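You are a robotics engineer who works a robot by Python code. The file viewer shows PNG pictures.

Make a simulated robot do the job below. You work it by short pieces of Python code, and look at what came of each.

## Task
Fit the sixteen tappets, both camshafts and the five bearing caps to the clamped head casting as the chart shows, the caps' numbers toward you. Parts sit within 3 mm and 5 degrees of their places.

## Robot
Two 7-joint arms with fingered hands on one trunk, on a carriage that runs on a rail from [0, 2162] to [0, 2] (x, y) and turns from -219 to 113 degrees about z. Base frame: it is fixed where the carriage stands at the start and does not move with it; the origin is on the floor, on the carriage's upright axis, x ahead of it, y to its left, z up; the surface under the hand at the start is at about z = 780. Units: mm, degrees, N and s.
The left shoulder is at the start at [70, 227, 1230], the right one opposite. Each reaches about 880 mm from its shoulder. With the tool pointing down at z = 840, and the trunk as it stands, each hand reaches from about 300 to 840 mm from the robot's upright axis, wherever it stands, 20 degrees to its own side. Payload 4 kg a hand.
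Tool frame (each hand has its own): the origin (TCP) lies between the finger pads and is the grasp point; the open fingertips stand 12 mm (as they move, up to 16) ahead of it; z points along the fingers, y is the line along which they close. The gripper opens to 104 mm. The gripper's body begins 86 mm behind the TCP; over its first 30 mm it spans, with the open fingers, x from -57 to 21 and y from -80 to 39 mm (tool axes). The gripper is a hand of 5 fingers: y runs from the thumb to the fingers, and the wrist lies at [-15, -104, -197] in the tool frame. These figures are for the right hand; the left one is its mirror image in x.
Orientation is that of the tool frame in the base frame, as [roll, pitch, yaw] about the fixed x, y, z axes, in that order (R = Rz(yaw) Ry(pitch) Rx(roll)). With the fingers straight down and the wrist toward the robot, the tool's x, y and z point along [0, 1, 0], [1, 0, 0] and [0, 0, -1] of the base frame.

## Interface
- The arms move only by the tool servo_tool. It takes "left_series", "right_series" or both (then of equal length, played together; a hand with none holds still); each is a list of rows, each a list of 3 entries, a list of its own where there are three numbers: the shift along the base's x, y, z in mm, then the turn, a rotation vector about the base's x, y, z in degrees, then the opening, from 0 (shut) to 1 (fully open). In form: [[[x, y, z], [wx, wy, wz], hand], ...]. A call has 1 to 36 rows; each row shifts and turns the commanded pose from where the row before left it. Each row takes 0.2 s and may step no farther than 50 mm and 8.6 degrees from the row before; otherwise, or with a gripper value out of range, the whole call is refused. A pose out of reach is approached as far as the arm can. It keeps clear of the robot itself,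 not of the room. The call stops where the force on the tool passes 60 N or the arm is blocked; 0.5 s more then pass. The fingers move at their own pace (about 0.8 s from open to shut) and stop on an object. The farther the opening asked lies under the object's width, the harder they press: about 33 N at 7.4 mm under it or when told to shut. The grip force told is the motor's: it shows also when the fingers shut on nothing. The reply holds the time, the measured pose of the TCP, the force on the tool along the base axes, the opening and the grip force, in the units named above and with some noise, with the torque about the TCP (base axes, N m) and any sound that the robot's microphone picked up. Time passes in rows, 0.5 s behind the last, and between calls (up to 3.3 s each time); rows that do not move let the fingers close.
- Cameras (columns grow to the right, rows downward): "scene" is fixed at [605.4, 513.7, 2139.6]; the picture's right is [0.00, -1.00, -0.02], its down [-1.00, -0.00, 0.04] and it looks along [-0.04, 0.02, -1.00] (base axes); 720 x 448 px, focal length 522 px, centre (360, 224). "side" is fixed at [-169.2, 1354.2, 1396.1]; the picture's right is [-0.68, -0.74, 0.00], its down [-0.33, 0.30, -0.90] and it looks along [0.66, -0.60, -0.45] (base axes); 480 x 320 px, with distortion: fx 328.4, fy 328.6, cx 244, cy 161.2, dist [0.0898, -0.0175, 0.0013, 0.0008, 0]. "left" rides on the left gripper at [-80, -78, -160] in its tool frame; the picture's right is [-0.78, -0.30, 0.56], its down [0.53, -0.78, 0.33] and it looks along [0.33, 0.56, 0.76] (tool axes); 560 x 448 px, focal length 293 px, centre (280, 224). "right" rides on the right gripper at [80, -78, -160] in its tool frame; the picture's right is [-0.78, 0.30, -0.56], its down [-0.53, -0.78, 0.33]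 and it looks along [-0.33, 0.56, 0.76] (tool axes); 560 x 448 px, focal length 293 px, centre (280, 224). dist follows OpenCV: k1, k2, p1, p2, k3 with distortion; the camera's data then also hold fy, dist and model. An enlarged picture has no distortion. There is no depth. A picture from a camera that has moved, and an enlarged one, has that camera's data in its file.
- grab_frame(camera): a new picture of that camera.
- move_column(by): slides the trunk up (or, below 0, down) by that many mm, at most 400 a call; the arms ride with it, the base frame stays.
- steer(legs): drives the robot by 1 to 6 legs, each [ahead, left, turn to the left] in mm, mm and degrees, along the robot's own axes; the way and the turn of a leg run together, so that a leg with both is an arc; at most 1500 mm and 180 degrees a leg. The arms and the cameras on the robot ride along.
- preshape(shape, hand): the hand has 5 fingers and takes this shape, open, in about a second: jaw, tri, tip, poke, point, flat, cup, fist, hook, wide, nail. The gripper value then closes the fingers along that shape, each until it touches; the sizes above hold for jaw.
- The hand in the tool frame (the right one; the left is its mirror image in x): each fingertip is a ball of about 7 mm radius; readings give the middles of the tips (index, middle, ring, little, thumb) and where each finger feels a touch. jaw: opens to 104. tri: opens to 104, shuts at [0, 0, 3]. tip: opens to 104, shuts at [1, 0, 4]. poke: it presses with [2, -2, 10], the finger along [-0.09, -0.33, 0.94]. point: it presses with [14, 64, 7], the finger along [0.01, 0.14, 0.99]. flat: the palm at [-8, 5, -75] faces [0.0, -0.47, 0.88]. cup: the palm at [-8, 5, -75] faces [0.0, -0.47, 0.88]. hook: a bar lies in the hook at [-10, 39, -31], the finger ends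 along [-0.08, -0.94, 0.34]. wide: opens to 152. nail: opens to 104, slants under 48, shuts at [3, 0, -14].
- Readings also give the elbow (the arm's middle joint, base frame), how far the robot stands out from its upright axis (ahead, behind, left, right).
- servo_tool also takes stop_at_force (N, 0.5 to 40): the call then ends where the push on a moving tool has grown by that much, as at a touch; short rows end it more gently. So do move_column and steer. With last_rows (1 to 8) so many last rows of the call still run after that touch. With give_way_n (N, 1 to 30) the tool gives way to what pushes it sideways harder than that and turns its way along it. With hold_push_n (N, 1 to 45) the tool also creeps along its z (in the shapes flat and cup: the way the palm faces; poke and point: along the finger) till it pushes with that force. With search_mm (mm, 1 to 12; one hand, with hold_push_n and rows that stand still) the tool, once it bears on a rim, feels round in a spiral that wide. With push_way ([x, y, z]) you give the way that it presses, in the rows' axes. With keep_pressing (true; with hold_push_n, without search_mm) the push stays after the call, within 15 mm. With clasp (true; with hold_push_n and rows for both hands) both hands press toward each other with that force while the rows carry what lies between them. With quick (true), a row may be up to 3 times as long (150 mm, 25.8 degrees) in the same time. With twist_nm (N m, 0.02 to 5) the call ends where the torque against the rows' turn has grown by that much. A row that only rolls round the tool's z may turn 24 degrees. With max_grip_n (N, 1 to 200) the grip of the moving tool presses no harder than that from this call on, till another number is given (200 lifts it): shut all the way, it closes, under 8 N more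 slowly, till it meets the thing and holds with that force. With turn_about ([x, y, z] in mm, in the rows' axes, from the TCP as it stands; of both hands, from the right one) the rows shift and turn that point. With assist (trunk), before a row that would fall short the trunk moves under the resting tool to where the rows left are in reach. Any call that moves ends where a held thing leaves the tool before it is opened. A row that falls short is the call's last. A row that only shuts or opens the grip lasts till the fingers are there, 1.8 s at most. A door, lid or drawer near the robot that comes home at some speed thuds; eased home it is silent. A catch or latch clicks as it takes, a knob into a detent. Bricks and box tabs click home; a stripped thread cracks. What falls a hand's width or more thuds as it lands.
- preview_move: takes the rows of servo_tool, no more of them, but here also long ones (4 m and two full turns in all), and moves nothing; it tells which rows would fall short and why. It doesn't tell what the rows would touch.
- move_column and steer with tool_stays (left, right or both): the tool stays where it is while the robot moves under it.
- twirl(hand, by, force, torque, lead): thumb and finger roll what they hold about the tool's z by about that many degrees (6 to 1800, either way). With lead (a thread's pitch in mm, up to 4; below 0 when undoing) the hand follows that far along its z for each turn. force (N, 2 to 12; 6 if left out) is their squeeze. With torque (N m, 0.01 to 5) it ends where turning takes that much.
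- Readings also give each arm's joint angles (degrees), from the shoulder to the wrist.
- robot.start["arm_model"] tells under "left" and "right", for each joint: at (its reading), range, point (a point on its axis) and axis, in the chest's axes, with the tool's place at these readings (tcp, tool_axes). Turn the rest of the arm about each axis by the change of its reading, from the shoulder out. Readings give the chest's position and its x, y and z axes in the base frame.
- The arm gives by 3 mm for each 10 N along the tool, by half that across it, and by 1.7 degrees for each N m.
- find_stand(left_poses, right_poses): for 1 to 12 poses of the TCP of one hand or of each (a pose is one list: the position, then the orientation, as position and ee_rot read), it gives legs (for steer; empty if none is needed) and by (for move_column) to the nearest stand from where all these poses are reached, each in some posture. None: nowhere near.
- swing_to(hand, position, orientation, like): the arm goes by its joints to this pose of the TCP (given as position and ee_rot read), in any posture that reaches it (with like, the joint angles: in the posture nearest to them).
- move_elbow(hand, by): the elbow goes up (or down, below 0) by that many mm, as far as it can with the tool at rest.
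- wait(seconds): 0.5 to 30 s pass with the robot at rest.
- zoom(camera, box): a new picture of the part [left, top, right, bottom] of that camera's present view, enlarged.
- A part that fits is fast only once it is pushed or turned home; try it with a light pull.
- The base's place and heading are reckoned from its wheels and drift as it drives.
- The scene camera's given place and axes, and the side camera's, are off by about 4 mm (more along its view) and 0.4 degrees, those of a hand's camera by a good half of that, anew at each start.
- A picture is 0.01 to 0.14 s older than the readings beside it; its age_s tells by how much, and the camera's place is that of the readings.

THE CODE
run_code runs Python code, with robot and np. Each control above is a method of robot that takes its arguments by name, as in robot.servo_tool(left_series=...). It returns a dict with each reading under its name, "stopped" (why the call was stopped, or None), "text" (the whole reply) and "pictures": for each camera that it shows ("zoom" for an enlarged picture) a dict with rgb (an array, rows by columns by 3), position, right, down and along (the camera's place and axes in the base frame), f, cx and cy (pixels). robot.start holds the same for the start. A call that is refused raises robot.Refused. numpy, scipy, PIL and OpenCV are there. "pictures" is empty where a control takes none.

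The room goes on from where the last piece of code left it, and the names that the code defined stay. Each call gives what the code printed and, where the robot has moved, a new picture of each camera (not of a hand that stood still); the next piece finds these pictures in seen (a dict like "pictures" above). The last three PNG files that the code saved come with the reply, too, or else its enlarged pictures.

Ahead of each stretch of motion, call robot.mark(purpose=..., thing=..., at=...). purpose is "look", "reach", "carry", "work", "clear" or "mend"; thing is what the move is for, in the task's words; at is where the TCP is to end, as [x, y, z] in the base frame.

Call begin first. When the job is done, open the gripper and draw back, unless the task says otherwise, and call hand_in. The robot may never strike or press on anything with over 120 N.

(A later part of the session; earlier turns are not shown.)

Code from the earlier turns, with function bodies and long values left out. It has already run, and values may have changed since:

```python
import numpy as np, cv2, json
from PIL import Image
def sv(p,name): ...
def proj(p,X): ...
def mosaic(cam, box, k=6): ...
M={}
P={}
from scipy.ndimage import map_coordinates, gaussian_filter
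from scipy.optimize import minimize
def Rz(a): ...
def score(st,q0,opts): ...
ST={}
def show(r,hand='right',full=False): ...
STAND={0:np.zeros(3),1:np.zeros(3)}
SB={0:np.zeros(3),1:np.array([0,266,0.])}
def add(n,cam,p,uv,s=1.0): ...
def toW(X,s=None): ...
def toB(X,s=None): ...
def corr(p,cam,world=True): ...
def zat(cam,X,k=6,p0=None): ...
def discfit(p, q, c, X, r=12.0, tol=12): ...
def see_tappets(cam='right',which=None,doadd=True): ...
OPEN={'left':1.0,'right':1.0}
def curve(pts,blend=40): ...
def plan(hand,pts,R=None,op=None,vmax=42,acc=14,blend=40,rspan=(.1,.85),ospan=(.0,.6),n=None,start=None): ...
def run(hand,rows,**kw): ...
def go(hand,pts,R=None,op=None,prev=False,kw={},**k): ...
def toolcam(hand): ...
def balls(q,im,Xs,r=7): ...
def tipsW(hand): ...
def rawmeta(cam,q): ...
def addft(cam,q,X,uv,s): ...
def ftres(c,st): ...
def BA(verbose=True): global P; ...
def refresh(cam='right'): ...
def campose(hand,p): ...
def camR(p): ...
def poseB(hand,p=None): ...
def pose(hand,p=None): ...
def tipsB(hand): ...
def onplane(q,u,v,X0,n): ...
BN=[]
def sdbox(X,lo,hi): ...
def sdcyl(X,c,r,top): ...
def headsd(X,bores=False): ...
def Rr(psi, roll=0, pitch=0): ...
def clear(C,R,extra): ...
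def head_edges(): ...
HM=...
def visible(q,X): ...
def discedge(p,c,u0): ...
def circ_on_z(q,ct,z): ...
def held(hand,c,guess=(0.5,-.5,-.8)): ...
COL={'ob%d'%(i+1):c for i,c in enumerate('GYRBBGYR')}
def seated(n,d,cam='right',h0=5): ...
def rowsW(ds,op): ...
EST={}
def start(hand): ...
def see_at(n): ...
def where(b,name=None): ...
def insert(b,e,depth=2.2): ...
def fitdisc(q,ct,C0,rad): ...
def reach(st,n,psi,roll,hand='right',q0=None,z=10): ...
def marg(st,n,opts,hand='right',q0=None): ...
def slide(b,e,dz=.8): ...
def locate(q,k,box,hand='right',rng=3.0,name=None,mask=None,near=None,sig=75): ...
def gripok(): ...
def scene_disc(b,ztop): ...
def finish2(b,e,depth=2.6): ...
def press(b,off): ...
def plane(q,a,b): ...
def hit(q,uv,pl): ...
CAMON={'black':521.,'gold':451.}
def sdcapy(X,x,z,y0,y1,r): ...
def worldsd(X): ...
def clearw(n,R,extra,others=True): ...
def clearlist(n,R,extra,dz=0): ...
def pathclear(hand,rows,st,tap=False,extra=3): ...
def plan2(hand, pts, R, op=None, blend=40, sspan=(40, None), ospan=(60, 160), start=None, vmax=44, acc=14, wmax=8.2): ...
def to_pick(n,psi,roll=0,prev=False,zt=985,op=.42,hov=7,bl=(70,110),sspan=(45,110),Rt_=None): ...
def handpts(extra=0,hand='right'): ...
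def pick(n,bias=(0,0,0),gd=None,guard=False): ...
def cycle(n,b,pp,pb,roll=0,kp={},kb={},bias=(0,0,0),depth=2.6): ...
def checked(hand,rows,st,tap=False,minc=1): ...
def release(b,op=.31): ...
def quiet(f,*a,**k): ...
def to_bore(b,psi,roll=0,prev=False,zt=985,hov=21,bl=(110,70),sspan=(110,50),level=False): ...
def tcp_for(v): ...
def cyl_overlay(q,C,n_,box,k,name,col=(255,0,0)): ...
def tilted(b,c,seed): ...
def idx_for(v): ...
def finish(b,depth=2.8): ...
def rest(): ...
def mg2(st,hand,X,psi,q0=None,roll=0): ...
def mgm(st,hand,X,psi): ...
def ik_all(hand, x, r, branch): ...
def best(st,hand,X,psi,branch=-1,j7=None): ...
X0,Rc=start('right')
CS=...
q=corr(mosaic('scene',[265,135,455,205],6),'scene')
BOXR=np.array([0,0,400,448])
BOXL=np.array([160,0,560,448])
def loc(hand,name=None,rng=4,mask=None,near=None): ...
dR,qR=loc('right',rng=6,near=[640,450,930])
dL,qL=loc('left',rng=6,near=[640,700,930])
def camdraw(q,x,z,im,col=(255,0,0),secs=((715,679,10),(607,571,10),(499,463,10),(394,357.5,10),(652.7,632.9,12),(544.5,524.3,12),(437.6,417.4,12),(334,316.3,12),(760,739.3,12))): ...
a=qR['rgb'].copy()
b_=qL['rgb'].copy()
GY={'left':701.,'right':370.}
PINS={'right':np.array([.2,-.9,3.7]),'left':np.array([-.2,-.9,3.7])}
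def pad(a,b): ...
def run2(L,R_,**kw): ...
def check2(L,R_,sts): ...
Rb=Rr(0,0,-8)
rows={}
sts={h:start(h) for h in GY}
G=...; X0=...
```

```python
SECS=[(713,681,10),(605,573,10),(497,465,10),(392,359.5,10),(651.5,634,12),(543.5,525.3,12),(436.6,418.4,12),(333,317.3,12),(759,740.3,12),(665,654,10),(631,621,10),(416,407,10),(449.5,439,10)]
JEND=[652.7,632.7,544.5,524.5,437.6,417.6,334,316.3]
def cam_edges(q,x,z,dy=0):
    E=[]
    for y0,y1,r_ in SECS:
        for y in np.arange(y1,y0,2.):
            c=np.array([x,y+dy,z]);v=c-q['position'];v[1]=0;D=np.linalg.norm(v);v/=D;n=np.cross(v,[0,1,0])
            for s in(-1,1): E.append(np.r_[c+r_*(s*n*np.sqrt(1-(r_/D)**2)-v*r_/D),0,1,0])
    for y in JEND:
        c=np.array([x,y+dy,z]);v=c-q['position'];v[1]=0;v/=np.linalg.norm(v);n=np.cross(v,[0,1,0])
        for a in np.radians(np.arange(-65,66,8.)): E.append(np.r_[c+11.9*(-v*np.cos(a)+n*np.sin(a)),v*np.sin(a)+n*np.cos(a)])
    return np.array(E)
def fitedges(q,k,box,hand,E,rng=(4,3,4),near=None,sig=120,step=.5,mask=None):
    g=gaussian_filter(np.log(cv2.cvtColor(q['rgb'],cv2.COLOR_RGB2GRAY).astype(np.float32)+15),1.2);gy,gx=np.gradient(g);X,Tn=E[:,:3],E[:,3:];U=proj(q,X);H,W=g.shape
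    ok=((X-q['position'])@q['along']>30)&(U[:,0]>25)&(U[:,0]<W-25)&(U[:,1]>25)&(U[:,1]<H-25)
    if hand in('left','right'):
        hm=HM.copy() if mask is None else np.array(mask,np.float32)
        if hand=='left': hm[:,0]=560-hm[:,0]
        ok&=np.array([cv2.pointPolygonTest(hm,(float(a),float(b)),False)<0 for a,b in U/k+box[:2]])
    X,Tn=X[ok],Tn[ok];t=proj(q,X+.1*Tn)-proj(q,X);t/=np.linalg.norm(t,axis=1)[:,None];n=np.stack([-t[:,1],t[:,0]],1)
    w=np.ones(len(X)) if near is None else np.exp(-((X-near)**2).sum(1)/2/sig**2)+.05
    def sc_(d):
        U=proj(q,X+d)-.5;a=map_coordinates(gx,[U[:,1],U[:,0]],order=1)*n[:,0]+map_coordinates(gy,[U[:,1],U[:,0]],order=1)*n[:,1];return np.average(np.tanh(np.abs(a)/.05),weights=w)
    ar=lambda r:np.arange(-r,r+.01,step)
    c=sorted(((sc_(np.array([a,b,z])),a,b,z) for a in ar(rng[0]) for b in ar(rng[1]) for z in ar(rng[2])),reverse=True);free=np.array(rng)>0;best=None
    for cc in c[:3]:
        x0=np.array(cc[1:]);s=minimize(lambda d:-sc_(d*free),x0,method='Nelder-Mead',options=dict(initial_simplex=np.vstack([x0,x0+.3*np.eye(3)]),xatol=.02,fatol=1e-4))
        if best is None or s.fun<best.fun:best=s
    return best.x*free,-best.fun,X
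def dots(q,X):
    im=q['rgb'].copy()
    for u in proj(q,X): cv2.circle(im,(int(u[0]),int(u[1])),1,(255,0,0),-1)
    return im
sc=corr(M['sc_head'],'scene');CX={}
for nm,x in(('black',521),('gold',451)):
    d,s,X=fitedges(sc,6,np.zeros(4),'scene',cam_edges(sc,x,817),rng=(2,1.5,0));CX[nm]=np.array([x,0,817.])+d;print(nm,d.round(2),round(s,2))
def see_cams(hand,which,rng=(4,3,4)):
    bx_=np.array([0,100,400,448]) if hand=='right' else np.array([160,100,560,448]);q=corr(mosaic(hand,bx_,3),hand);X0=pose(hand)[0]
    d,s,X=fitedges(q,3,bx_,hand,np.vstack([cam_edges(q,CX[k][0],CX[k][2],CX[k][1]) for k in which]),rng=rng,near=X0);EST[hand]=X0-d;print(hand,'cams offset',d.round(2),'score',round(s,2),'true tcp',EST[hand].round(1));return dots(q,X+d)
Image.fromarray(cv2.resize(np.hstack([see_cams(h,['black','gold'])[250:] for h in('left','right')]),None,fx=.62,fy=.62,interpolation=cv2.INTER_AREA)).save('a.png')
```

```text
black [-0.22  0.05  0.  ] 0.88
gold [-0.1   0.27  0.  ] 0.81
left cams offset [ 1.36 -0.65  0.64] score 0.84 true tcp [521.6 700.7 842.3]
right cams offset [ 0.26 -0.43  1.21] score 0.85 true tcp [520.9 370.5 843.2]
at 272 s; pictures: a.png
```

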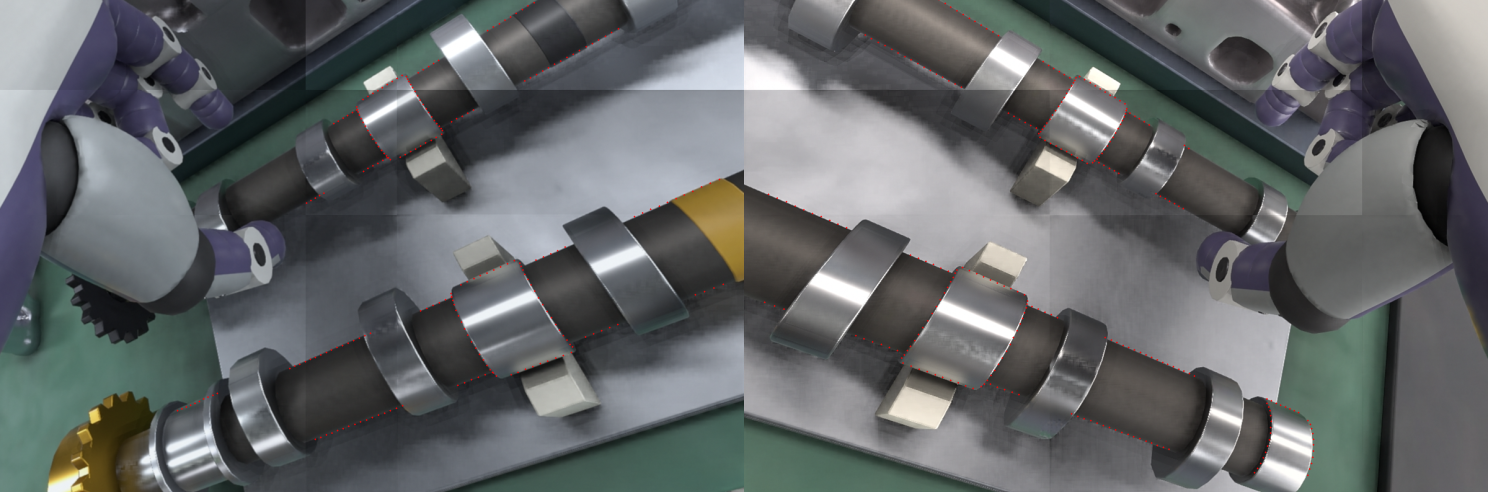

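```python
import inspect
from PIL import Image
ims=[robot.grab_frame(camera=c)['pictures'][c]['rgb'] for c in('left','right')]
Image.fromarray(np.hstack(ims)).save('hands.png')
z=zat('scene',np.array([580,560,850.]),2)
print(type(z)); 
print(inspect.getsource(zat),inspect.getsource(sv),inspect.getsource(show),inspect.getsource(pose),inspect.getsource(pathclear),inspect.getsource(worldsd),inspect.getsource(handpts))
print(SECS,JEND)
sv(z,'sc.png')
```

```text
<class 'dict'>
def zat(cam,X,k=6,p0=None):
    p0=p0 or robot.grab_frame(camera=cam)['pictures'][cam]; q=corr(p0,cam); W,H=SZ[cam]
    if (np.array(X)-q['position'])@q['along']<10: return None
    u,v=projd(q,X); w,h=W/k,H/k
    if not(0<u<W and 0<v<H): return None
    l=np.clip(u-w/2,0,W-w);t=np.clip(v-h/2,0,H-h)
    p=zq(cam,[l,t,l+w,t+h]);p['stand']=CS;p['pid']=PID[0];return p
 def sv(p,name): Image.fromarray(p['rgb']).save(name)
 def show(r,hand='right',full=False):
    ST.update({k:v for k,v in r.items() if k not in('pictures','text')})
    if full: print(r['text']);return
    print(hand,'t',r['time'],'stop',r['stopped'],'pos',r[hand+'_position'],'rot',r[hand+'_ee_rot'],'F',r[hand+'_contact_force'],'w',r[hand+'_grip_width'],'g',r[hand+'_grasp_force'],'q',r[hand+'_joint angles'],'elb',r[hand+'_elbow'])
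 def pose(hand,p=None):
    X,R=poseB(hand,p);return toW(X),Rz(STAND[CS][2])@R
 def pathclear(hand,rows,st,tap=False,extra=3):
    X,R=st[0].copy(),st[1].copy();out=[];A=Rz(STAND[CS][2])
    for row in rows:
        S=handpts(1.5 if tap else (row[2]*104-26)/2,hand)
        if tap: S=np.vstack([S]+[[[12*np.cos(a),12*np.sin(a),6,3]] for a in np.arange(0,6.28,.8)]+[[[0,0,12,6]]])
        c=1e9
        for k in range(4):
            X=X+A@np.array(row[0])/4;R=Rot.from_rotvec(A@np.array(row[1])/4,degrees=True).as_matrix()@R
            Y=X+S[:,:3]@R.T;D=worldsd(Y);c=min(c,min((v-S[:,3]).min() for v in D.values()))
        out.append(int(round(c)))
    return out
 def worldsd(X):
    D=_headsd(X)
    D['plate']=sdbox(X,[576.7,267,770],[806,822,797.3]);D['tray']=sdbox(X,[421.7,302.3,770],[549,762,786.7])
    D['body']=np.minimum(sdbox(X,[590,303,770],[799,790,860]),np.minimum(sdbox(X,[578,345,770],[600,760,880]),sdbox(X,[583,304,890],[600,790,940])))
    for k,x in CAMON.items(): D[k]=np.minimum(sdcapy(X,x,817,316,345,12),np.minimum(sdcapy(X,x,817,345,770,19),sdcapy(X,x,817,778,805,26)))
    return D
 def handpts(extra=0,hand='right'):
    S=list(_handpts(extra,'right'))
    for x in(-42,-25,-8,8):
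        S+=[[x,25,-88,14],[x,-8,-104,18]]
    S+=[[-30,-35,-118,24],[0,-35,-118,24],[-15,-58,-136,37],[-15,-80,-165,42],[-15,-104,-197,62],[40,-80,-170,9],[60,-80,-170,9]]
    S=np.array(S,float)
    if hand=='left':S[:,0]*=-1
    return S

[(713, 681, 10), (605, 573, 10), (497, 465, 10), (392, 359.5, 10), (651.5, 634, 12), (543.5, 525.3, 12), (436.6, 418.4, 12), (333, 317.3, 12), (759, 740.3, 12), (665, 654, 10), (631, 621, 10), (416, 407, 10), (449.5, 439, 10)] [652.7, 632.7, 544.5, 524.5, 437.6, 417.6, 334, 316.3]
at 272 s; pictures: hands.png, sc.png
```

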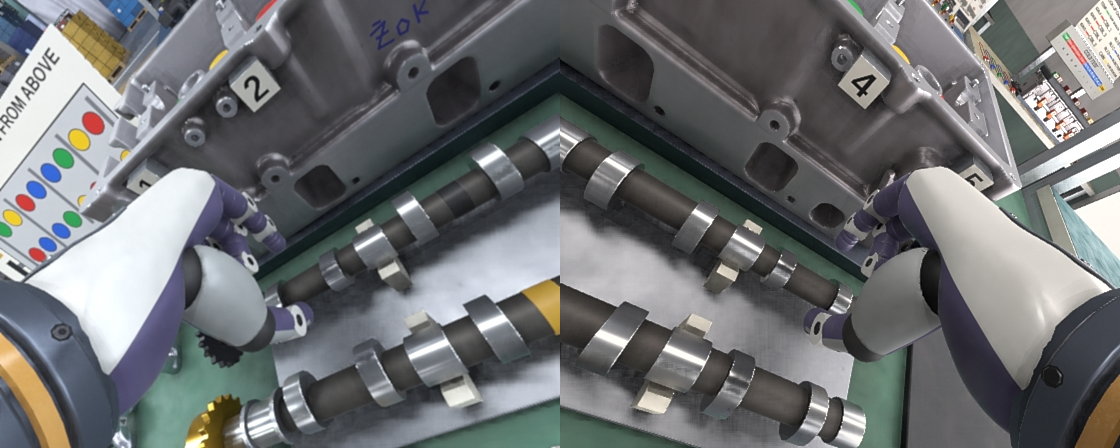

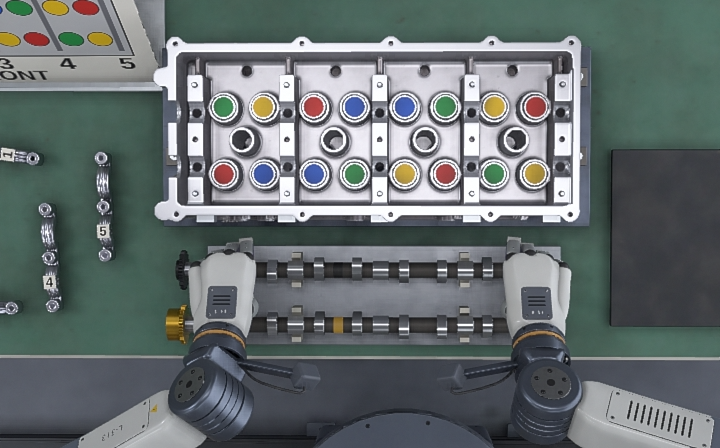

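```python
z=mosaic('scene',np.array([0,0,300,190]),4);sv(z,'chart.png')
z=zat('side',np.array([780,980,880.]),3);sv(z,'chart2.png')
```

```text
at 272 s; pictures: chart.png, chart2.png
```

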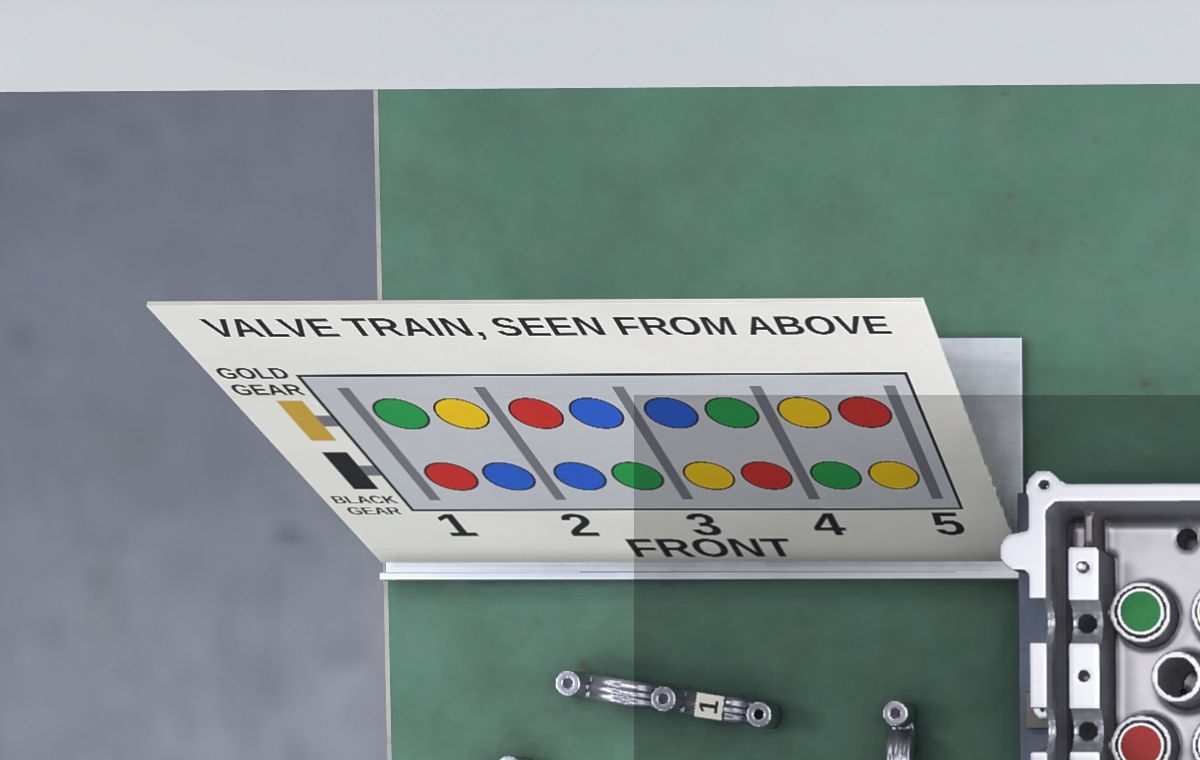

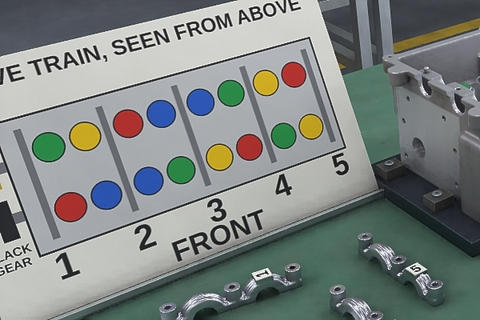

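```python
Rb=Rr(0,0,-8)
TG={h:np.array([CX['black'][0],GY[h],815.5])-Rb@PINS[h] for h in('left','right')}
print(TG)
rows={h:rowsW([(TG[h]-EST[h])*f for f in(.25,.35,.28,.12)],.42) for h in TG}
print(check2(rows['left'],rows['right'],{h:start(h) for h in TG}))
robot.mark(purpose='reach',thing='black-gear camshaft',at=TG['left'].round().tolist())
r=run2(rows['left'],rows['right'],stop_at_force=8)
for h in TG: EST[h]=TG[h].copy()
ims=[robot.grab_frame(camera=c)['pictures'][c]['rgb'] for c in('left','right')]
for h in TG: print(h,pose(h)[0].round(1), r.get(h+'_touch'))
a=zat('left',TG['left'],3);b=zat('right',TG['right'],3)
Image.fromarray(np.hstack([a['rgb'],b['rgb']])).save('hands.png')
```

```text
{'left': array([521.16034983, 701.2       , 819.28924765]), 'right': array([521.16034983, 369.8       , 819.28924765])}
clear [11, 9, 6, 5] [11, 9, 6, 5]
True
left t 273.2 stop None pos [521.6, 703.4, 820.0] rot [172.2, -0.4, 90.0] F [-0.2, -1.2, 0.1] w 42.3 g 0.0 q [5.1, 56.4, -18.9, 132.2, 19.4, -78.3, 56.4] elb [208.8, 976.0, 940.2]
right t 273.2 stop None pos [522.7, 369.5, 822.4] rot [172.3, -0.2, 89.9] F [-0.2, -1.0, 0.5] w 44.9 g 0.0 q [81.2, 28.8, -102.8, 112.4, -150.1, 69.9, -92.0] elb [287.3, 56.6, 1075.4]
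left [521.5 701.7 818.4] None
right [522.  368.8 820.5] None
at 273 s; pictures: scene, right, left, side, hands.png
```

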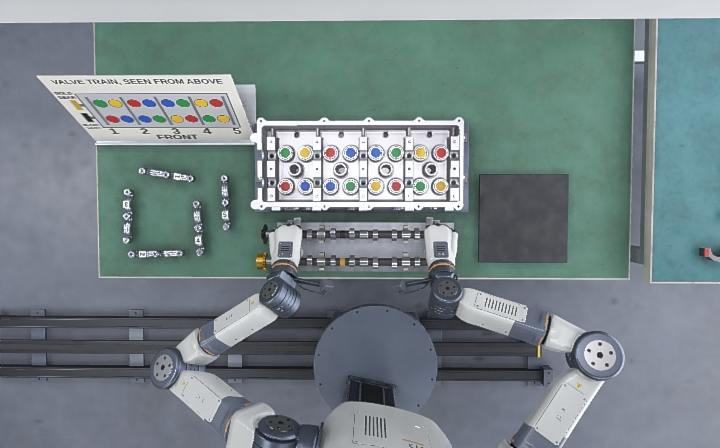

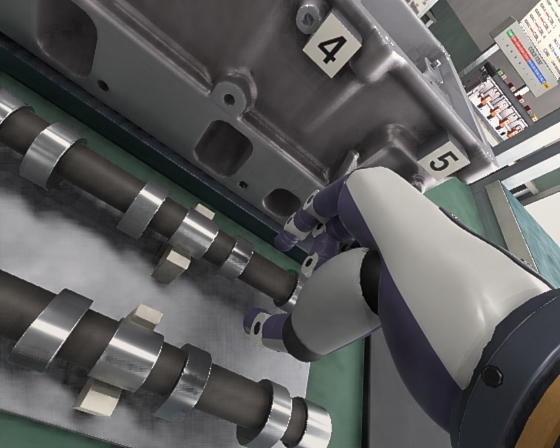

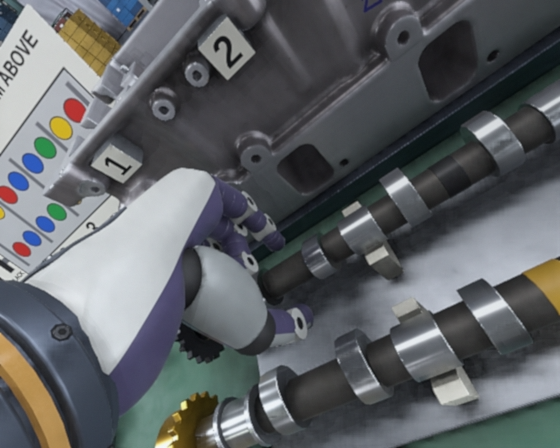

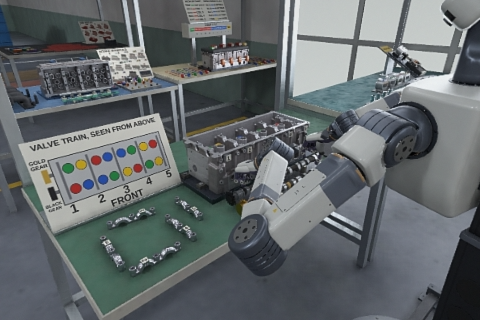

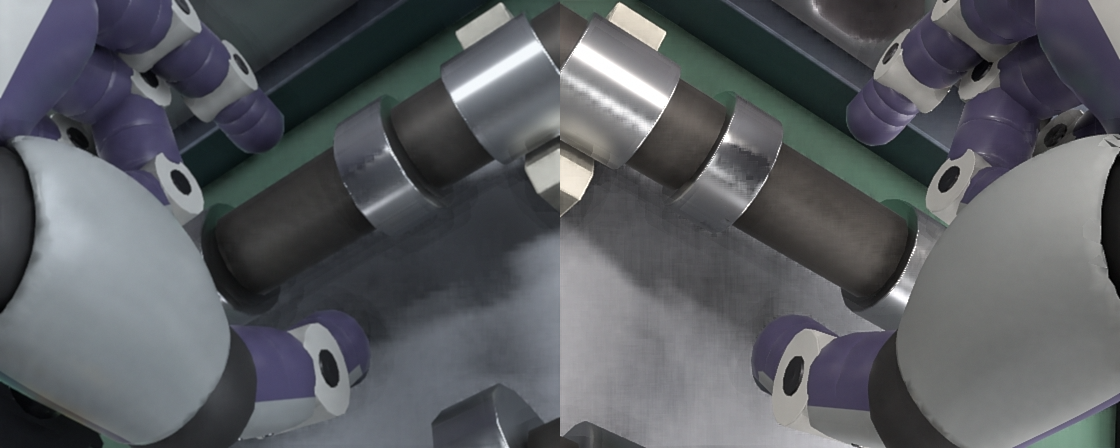

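```python
a=see_cams('left',['black','gold']);b=see_cams('right',['black','gold'])
for h in TG: print(h,(EST[h]-TG[h]).round(1))
print(type(a))
A=a['rgb'] if isinstance(a,dict) else a;B=b['rgb'] if isinstance(b,dict) else b
Image.fromarray(np.hstack([A,B])).resize((1400,int(1400*A.shape[0]/2/A.shape[1]))).save('hands.png')
```

```text
left cams offset [ 0.17 -0.51 -0.35] score 0.85 true tcp [521.3 702.2 818.8]
right cams offset [ 0.   -0.71  0.02] score 0.87 true tcp [522.  369.5 820.5]
left [ 0.2  1.  -0.5]
right [ 0.8 -0.3  1.2]
<class 'numpy.ndarray'>
at 273 s; pictures: hands.png
```

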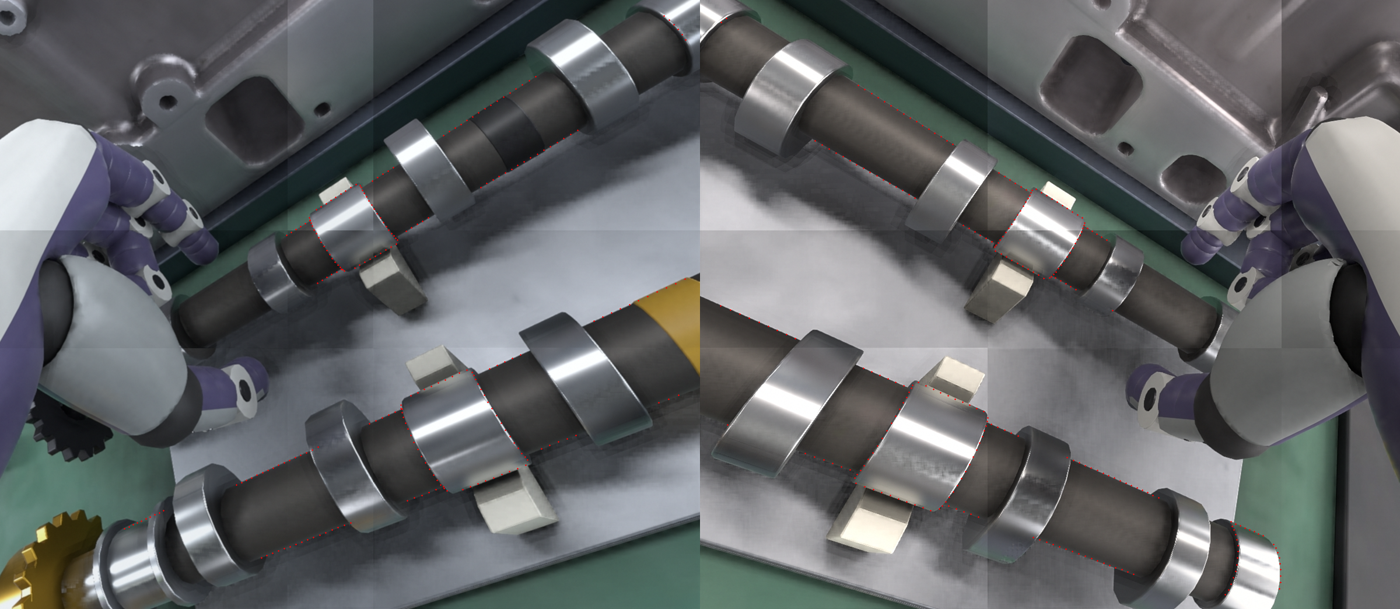

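```python
robot.mark(purpose='reach',thing='black-gear camshaft',at=TG['left'].round().tolist())
dR=np.array([-.8,0,-1.4])
L=rowsW([[0,0,0]],.27)+rowsW([[0,0,0]],0);R_=rowsW([dR],.27)+rowsW([[0,0,0]],0)
r=run2(L,R_,max_grip_n=30);EST['right']=EST['right']+dR
for h in TG: print(h,r.get(h+'_touch'),r[h+'_fingertips'][0],r[h+'_fingertips'][4],r[h+'_ft_torque'])
a=zat('left',TG['left'],3);b=zat('right',TG['right'],3)
Image.fromarray(np.hstack([a['rgb'],b['rgb']])).save('hands.png')
```

```text
left t 275.6 stop None pos [521.2, 703.1, 819.0] rot [172.3, -0.2, 90.0] F [-1.3, 1.0, 0.3] w 13.1 g 29.4 q [5.1, 56.4, -18.9, 132.1, 19.4, -78.3, 56.5] elb [208.8, 976.0, 940.2]
right t 275.6 stop None pos [520.9, 368.4, 817.4] rot [172.3, -0.2, 89.9] F [-2.3, -2.3, 0.4] w 12.1 g 29.7 q [80.8, 28.9, -103.0, 112.5, -150.7, 69.9, -91.7] elb [287.8, 60.6, 1074.7]
  ! left_touch: [[-1.3, 7.8, 2.0], -, -, -, [-0.4, -10.8, 2.1]]
  ! right_touch: [[0.6, 8.3, 2.1], -, -, -, [-0.2, -10.8, 1.3]]
left [[-1.3, 7.8, 2.0], None, None, None, [-0.4, -10.8, 2.1]] [-1.4, 11.1, 4.1] [0.3, -15.6, 2.1] [-0.02, 0.02, 0.01]
right [[0.6, 8.3, 2.1], None, None, None, [-0.2, -10.8, 1.3]] [0.9, 12.1, 3.9] [0.5, -14.9, 1.9] [-0.01, -0.02, -0.03]
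at 276 s; pictures: scene, right, left, side, hands.png
```

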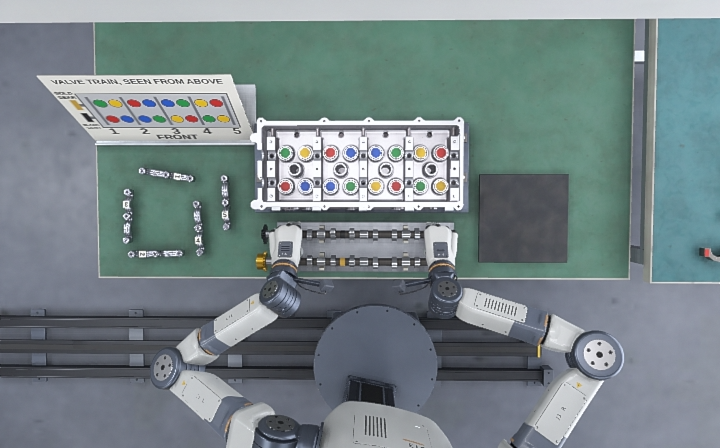

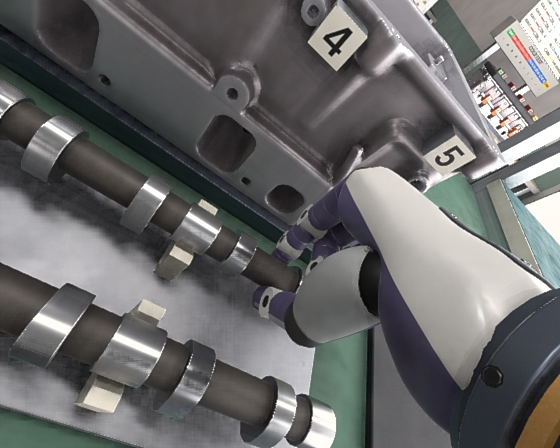

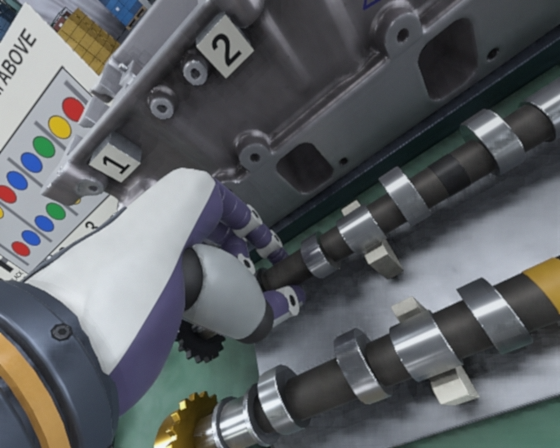

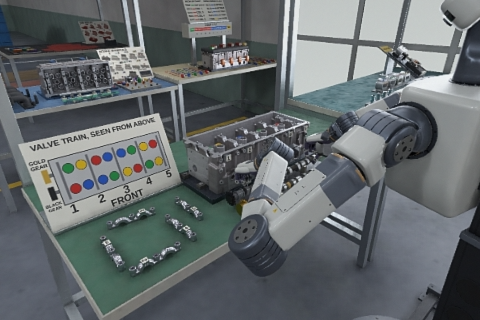

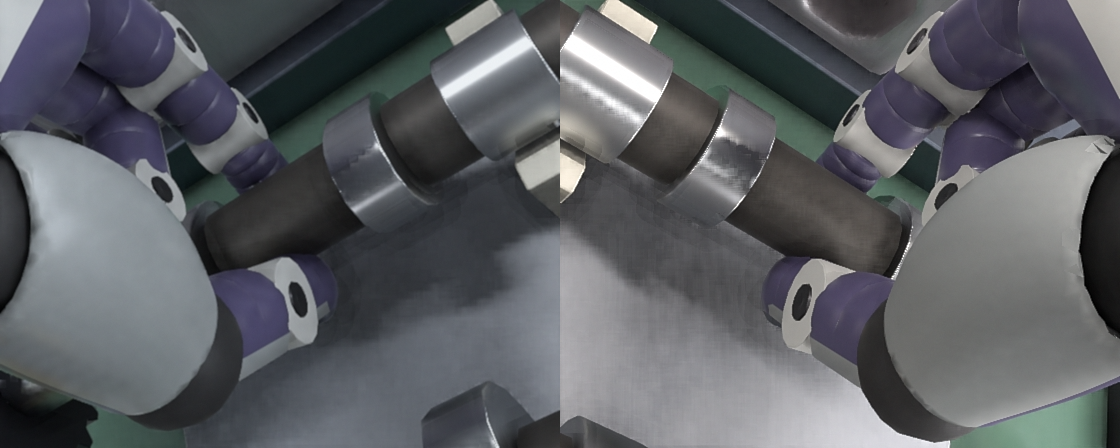

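```python
robot.mark(purpose='carry',thing='black-gear camshaft',at=[648,701,931])
ds=[[0,0,3],[0,0,5],[0,0,7],[0,0,7],[0,0,4]]
r=run2(rowsW(ds,0),rowsW(ds,0))
for h in TG: EST[h]=EST[h]+np.sum(ds,0);print(h,r.get(h+'_touch'),r[h+'_fingertips'][0],r[h+'_fingertips'][4],r[h+'_ft_torque'],pose(h)[0].round(1))
a=zat('left',EST['left'],3);b=zat('right',EST['right'],3)
Image.fromarray(np.hstack([a['rgb'],b['rgb']])).save('hands.png')
```

```text
left t 277.1 stop None pos [520.9, 703.1, 845.5] rot [172.3, -0.2, 90.0] F [-1.2, 2.1, -8.5] w 12.8 g 30.2 q [8.2, 57.1, -17.4, 134.2, 23.2, -82.3, 55.7] elb [218.2, 972.1, 943.8]
right t 277.1 stop None pos [522.6, 369.1, 845.0] rot [172.3, 0.1, 90.2] F [-0.1, -2.5, -6.9] w 12.0 g 30.0 q [83.7, 29.4, -101.4, 114.0, -146.8, 71.2, -93.5] elb [285.9, 58.7, 1091.7]
  ! left_touch: [[-0.7, 7.5, 1.6], -, -, -, [-0.2, -11.3, 1.2]]
  ! right_touch: [[1.3, 8.2, 3.5], -, -, -, [0.3, -8.6, 2.1]]
left [[-0.7, 7.5, 1.6], None, None, None, [-0.2, -11.3, 1.2]] [-1.4, 11.1, 4.1] [0.3, -15.6, 2.1] [0.02, -0.01, 0.01] [523.7 701.9 844.3]
right [[1.3, 8.2, 3.5], None, None, None, [0.3, -8.6, 2.1]] [0.9, 12.1, 3.9] [0.5, -14.9, 1.9] [-0.03, -0.04, -0.03] [523.  368.9 844.8]
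at 277 s; pictures: scene, right, left, side, hands.png
```

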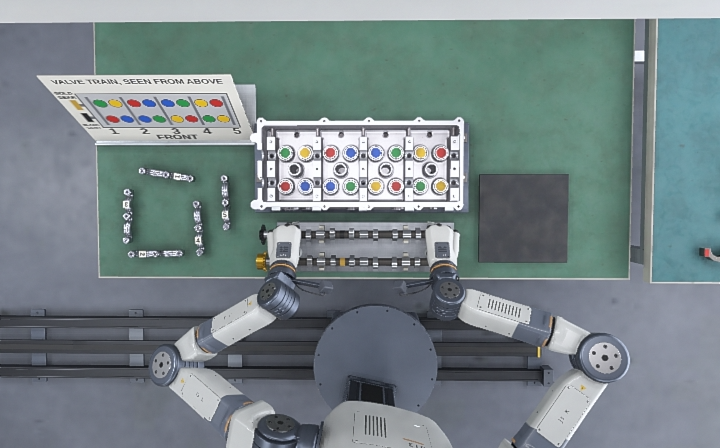

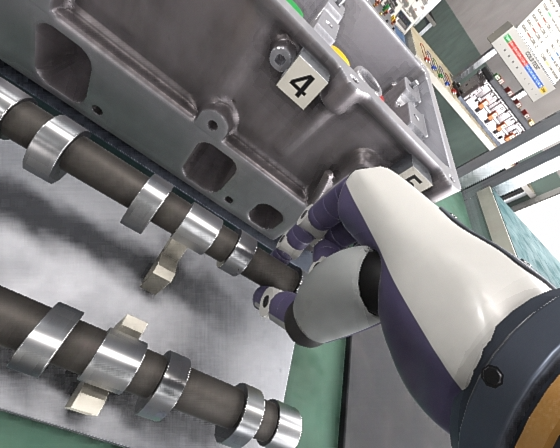

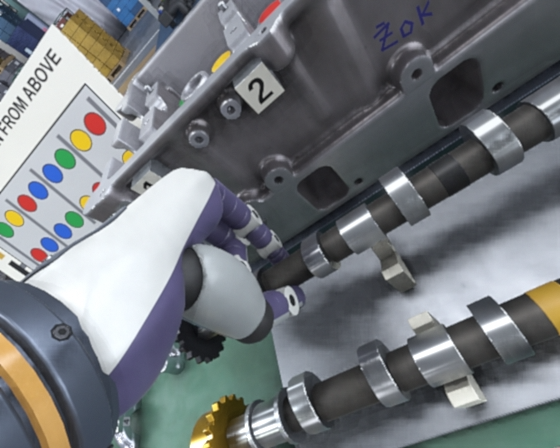

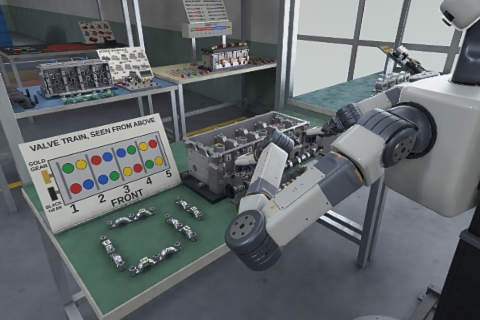

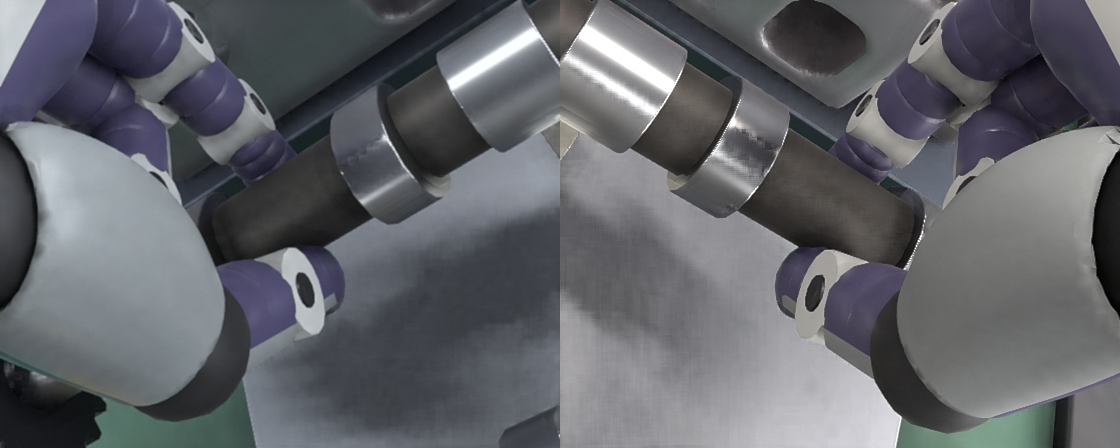

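```python
OFFB={h:EST[h]-np.array([CX['black'][0],0,817+26]) for h in TG};print(OFFB)
d=np.array([648.1-CX['black'][0],0,0])
rows={}
for h in TG:
    X=EST[h];st=(X,Rb)
    rows[h]=plan2(h,[[X[0]-6,X[1],998],[X[0]+d[0],X[1],998],[X[0]+d[0],X[1],X[2]+(970-843)]],Rb,0,blend=45,sspan=(10,10),start=st,vmax=30,acc=8)
print(len(rows['left']),len(rows['right']))
rows['right']=rows['left']
# cam clearance along the path
A=Rz(STAND[CS][2]);c=np.array([CX['black'][0],0,843.]);out=[]
for row in rows['left']:
    c=c+A@np.array(row[0]);out.append((int(c[0]),int(c[2]),int(np.hypot(max(578-c[0],0),max(c[2]-940,0))-25)))
print(out)
print(check2(rows['left'],rows['right'],{h:(EST[h],Rb) for h in TG}))
```

```text
{'left': array([5.59452649e-01, 7.02176212e+02, 1.76731879e+00]), 'right': array([  0.40406794, 369.47021347,   2.08015605])}
13 13
[(520, 848, 32), (520, 862, 32), (519, 883, 33), (518, 911, 34), (516, 940, 36), (518, 969, 41), (535, 991, 41), (564, 996, 32), (593, 996, 31), (621, 994, 29), (640, 986, 21), (647, 975, 10), (648, 970, 5)]
clear [24, 25, 30, 31, 34, 43, 55, 49, 45, 45, 45, 43, 39] [24, 25, 30, 31, 35, 44, 55, 49, 46, 45, 45, 43, 39]
True
at 277 s; pictures: scene, side
```

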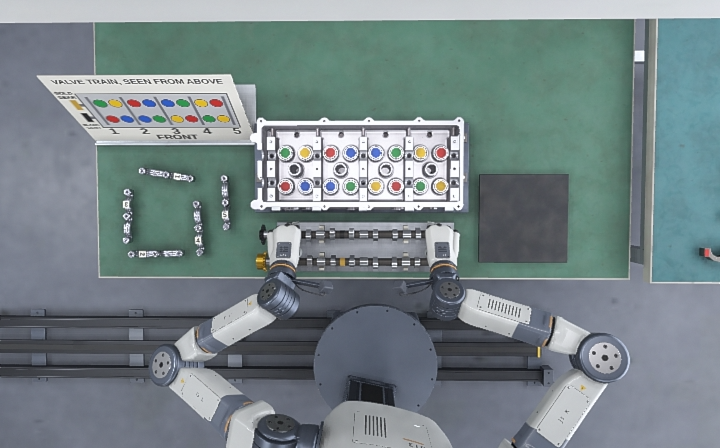

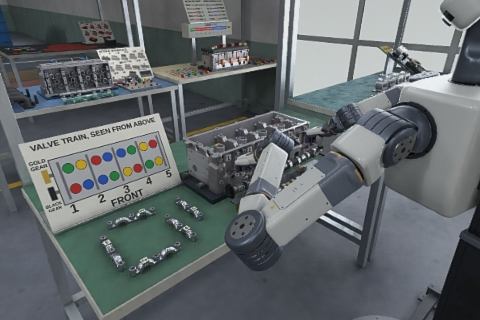

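```python
robot.mark(purpose='carry',thing='black-gear camshaft',at=[648,702,931])
r=run2(rows['left'],rows['right'])
A=Rz(STAND[CS][2]);dd=A@np.sum([x[0] for x in rows['left']],0)
for h in TG: EST[h]=EST[h]+dd;print(h,EST[h].round(1),r.get(h+'_touch'),r[h+'_ft_torque'],pose(h)[0].round(1))
z=zat('scene',np.array([650,560,940.]),2.6);sv(z,'sc.png')
```

```text
left t 280.9 stop None pos [649.2, 703.4, 973.2] rot [172.3, -0.2, 90.0] F [0.1, 1.1, -8.1] w 12.7 g 29.9 q [44.7, 48.2, -23.3, 111.8, 36.1, -93.4, 39.5] elb [337.7, 912.8, 974.1]
right t 280.9 stop None pos [647.6, 369.2, 972.6] rot [172.3, 0.1, 90.3] F [-0.1, -2.2, -5.5] w 12.0 g 30.1 q [94.6, 20.5, -91.7, 87.9, -124.9, 66.2, -116.3] elb [318.2, 99.7, 1152.1]
  ! left_touch: [[-0.9, 8.4, 2.0], -, -, -, [0.2, -10.6, 1.6]]
  ! right_touch: [[0.8, 7.5, 2.7], -, -, -, [0.0, -10.5, 1.0]]
left [648.7 702.2 971.8] [[-0.9, 8.4, 2.0], None, None, None, [0.2, -10.6, 1.6]] [0.03, 0.04, 0.0] [648.7 701.3 973.1]
right [648.5 369.5 972.1] [[0.8, 7.5, 2.7], None, None, None, [0.0, -10.5, 1.0]] [0.0, -0.02, 0.0] [649.7 368.5 973.1]
at 281 s; pictures: scene, right, left, side, sc.png
```

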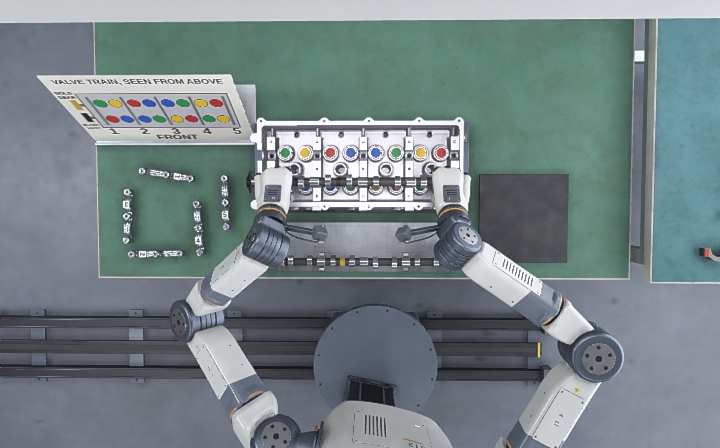

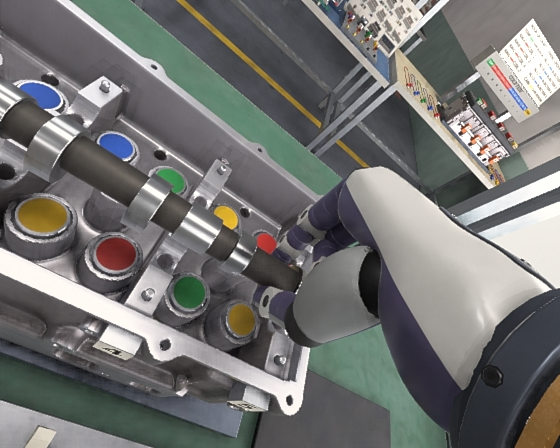

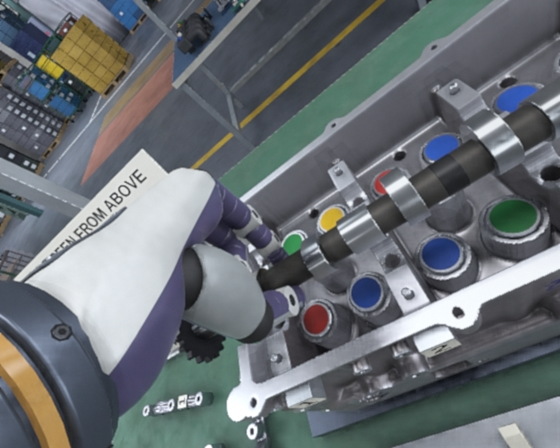

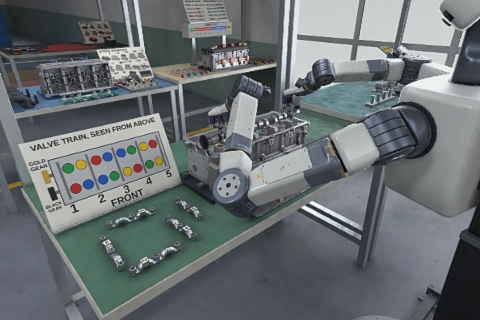

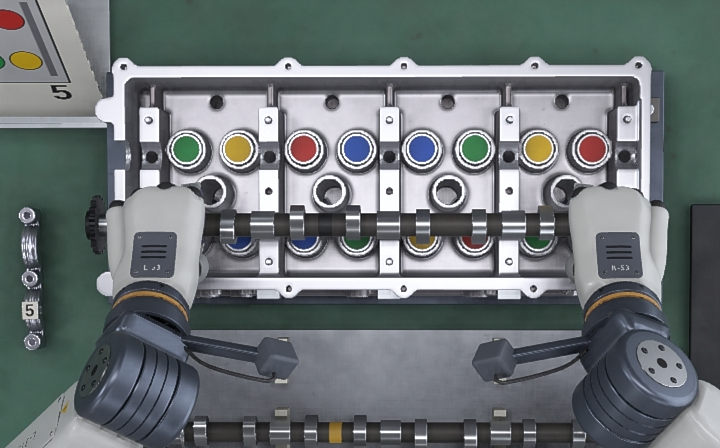

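```python
def cam_vs_head(hand,x,z,rng=(4,3,4)):
    bx_=np.array([0,40,400,448]) if hand=='right' else np.array([160,40,560,448]);q=corr(mosaic(hand,bx_,3),hand);X0=pose(hand)[0]
    d=locate(q,3,bx_,hand,rng=4,near=X0);q['position']=q['position']-d;EST[hand]=X0-d
    dc,s,X=fitedges(q,3,bx_,hand,cam_edges(q,x,z,0),rng=rng,near=X0)
    print(hand,'tcp',EST[hand].round(1),'cam x,dy,z',(np.array([x,0,z])+dc).round(2),'score',round(s,2))
    im=dots(q,np.vstack([X+dc,head_edges()[:,:3]]));return np.array([x,0,z])+dc,im
cl,A=cam_vs_head('left',648.1,970);cr,B=cam_vs_head('right',648.1,970)
Image.fromarray(np.hstack([A,B])).resize((1600,int(1600*A.shape[0]/2/A.shape[1]))).save('hands.png')
bx_=np.array([240,110,480,220]);q=corr(mosaic('scene',bx_,6),'scene')
dc,s,X=fitedges(q,6,bx_,'scene',cam_edges(q,648.1,970,0),rng=(4,3,0));print('scene cam',dc.round(2),s)
dh,s,Xh=fitedges(q,6,bx_,'scene',np.array([np.r_[e[:3],np.cross(e[3:],[0,0,1])] for e in head_edges()]),rng=(2,2,0));print('scene head',dh.round(2),s)
print({k:P[k].round(1) for k in P if k[0] in 't' or k[:2] in('df','db')})
```

```text
head offset [ 0.18 -0.05  0.42] (plain [ 0.17 -0.16  0.55] ) rot [-0.04 -0.05 -0.04] score 0.583 n 1113
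left tcp [648.5 701.3 972.7] cam x,dy,z [ 6.4786e+02 -6.8000e-01  9.7223e+02] score 0.91
head offset [ 1.93 -0.26  0.9 ] (plain [ 2.21 -0.11  0.72] ) rot [-0.02 -0.03 -0.06] score 0.582 n 1113
right tcp [647.8 368.8 972.2] cam x,dy,z [ 6.4823e+02 -3.9000e-01  9.7198e+02] score 0.86
scene cam [ 0.35 -0.59 -0.  ] 0.6755061148338332
scene head [-0.22 -0.24  0.  ] 0.7815674990702087
{'db1': array([743.2, 748.9, 933.7]), 'db2': array([742.9, 642.1, 933.6]), 'db3': array([742.4, 533.9, 933.6]), 'db4': array([742.5, 427.3, 933.6]), 'db5': array([742.6, 323.5, 933.6]), 'df1': array([617.3, 749.2, 933.6]), 'df2': array([617.1, 642.2, 933.6]), 'df3': array([617. , 534. , 933.6]), 'df4': array([616.9, 427.3, 933.6]), 'df5': array([616.5, 323.5, 933.6]), 't1': array([680.2, 749.1, 928.4]), 't2': array([679.9, 642. , 928.5]), 't3': array([679.5, 534.4, 928.5]), 't4': array([679.6, 427.5, 928.5]), 't5': array([679. , 323.7, 928.5])}
at 281 s; pictures: hands.png
```

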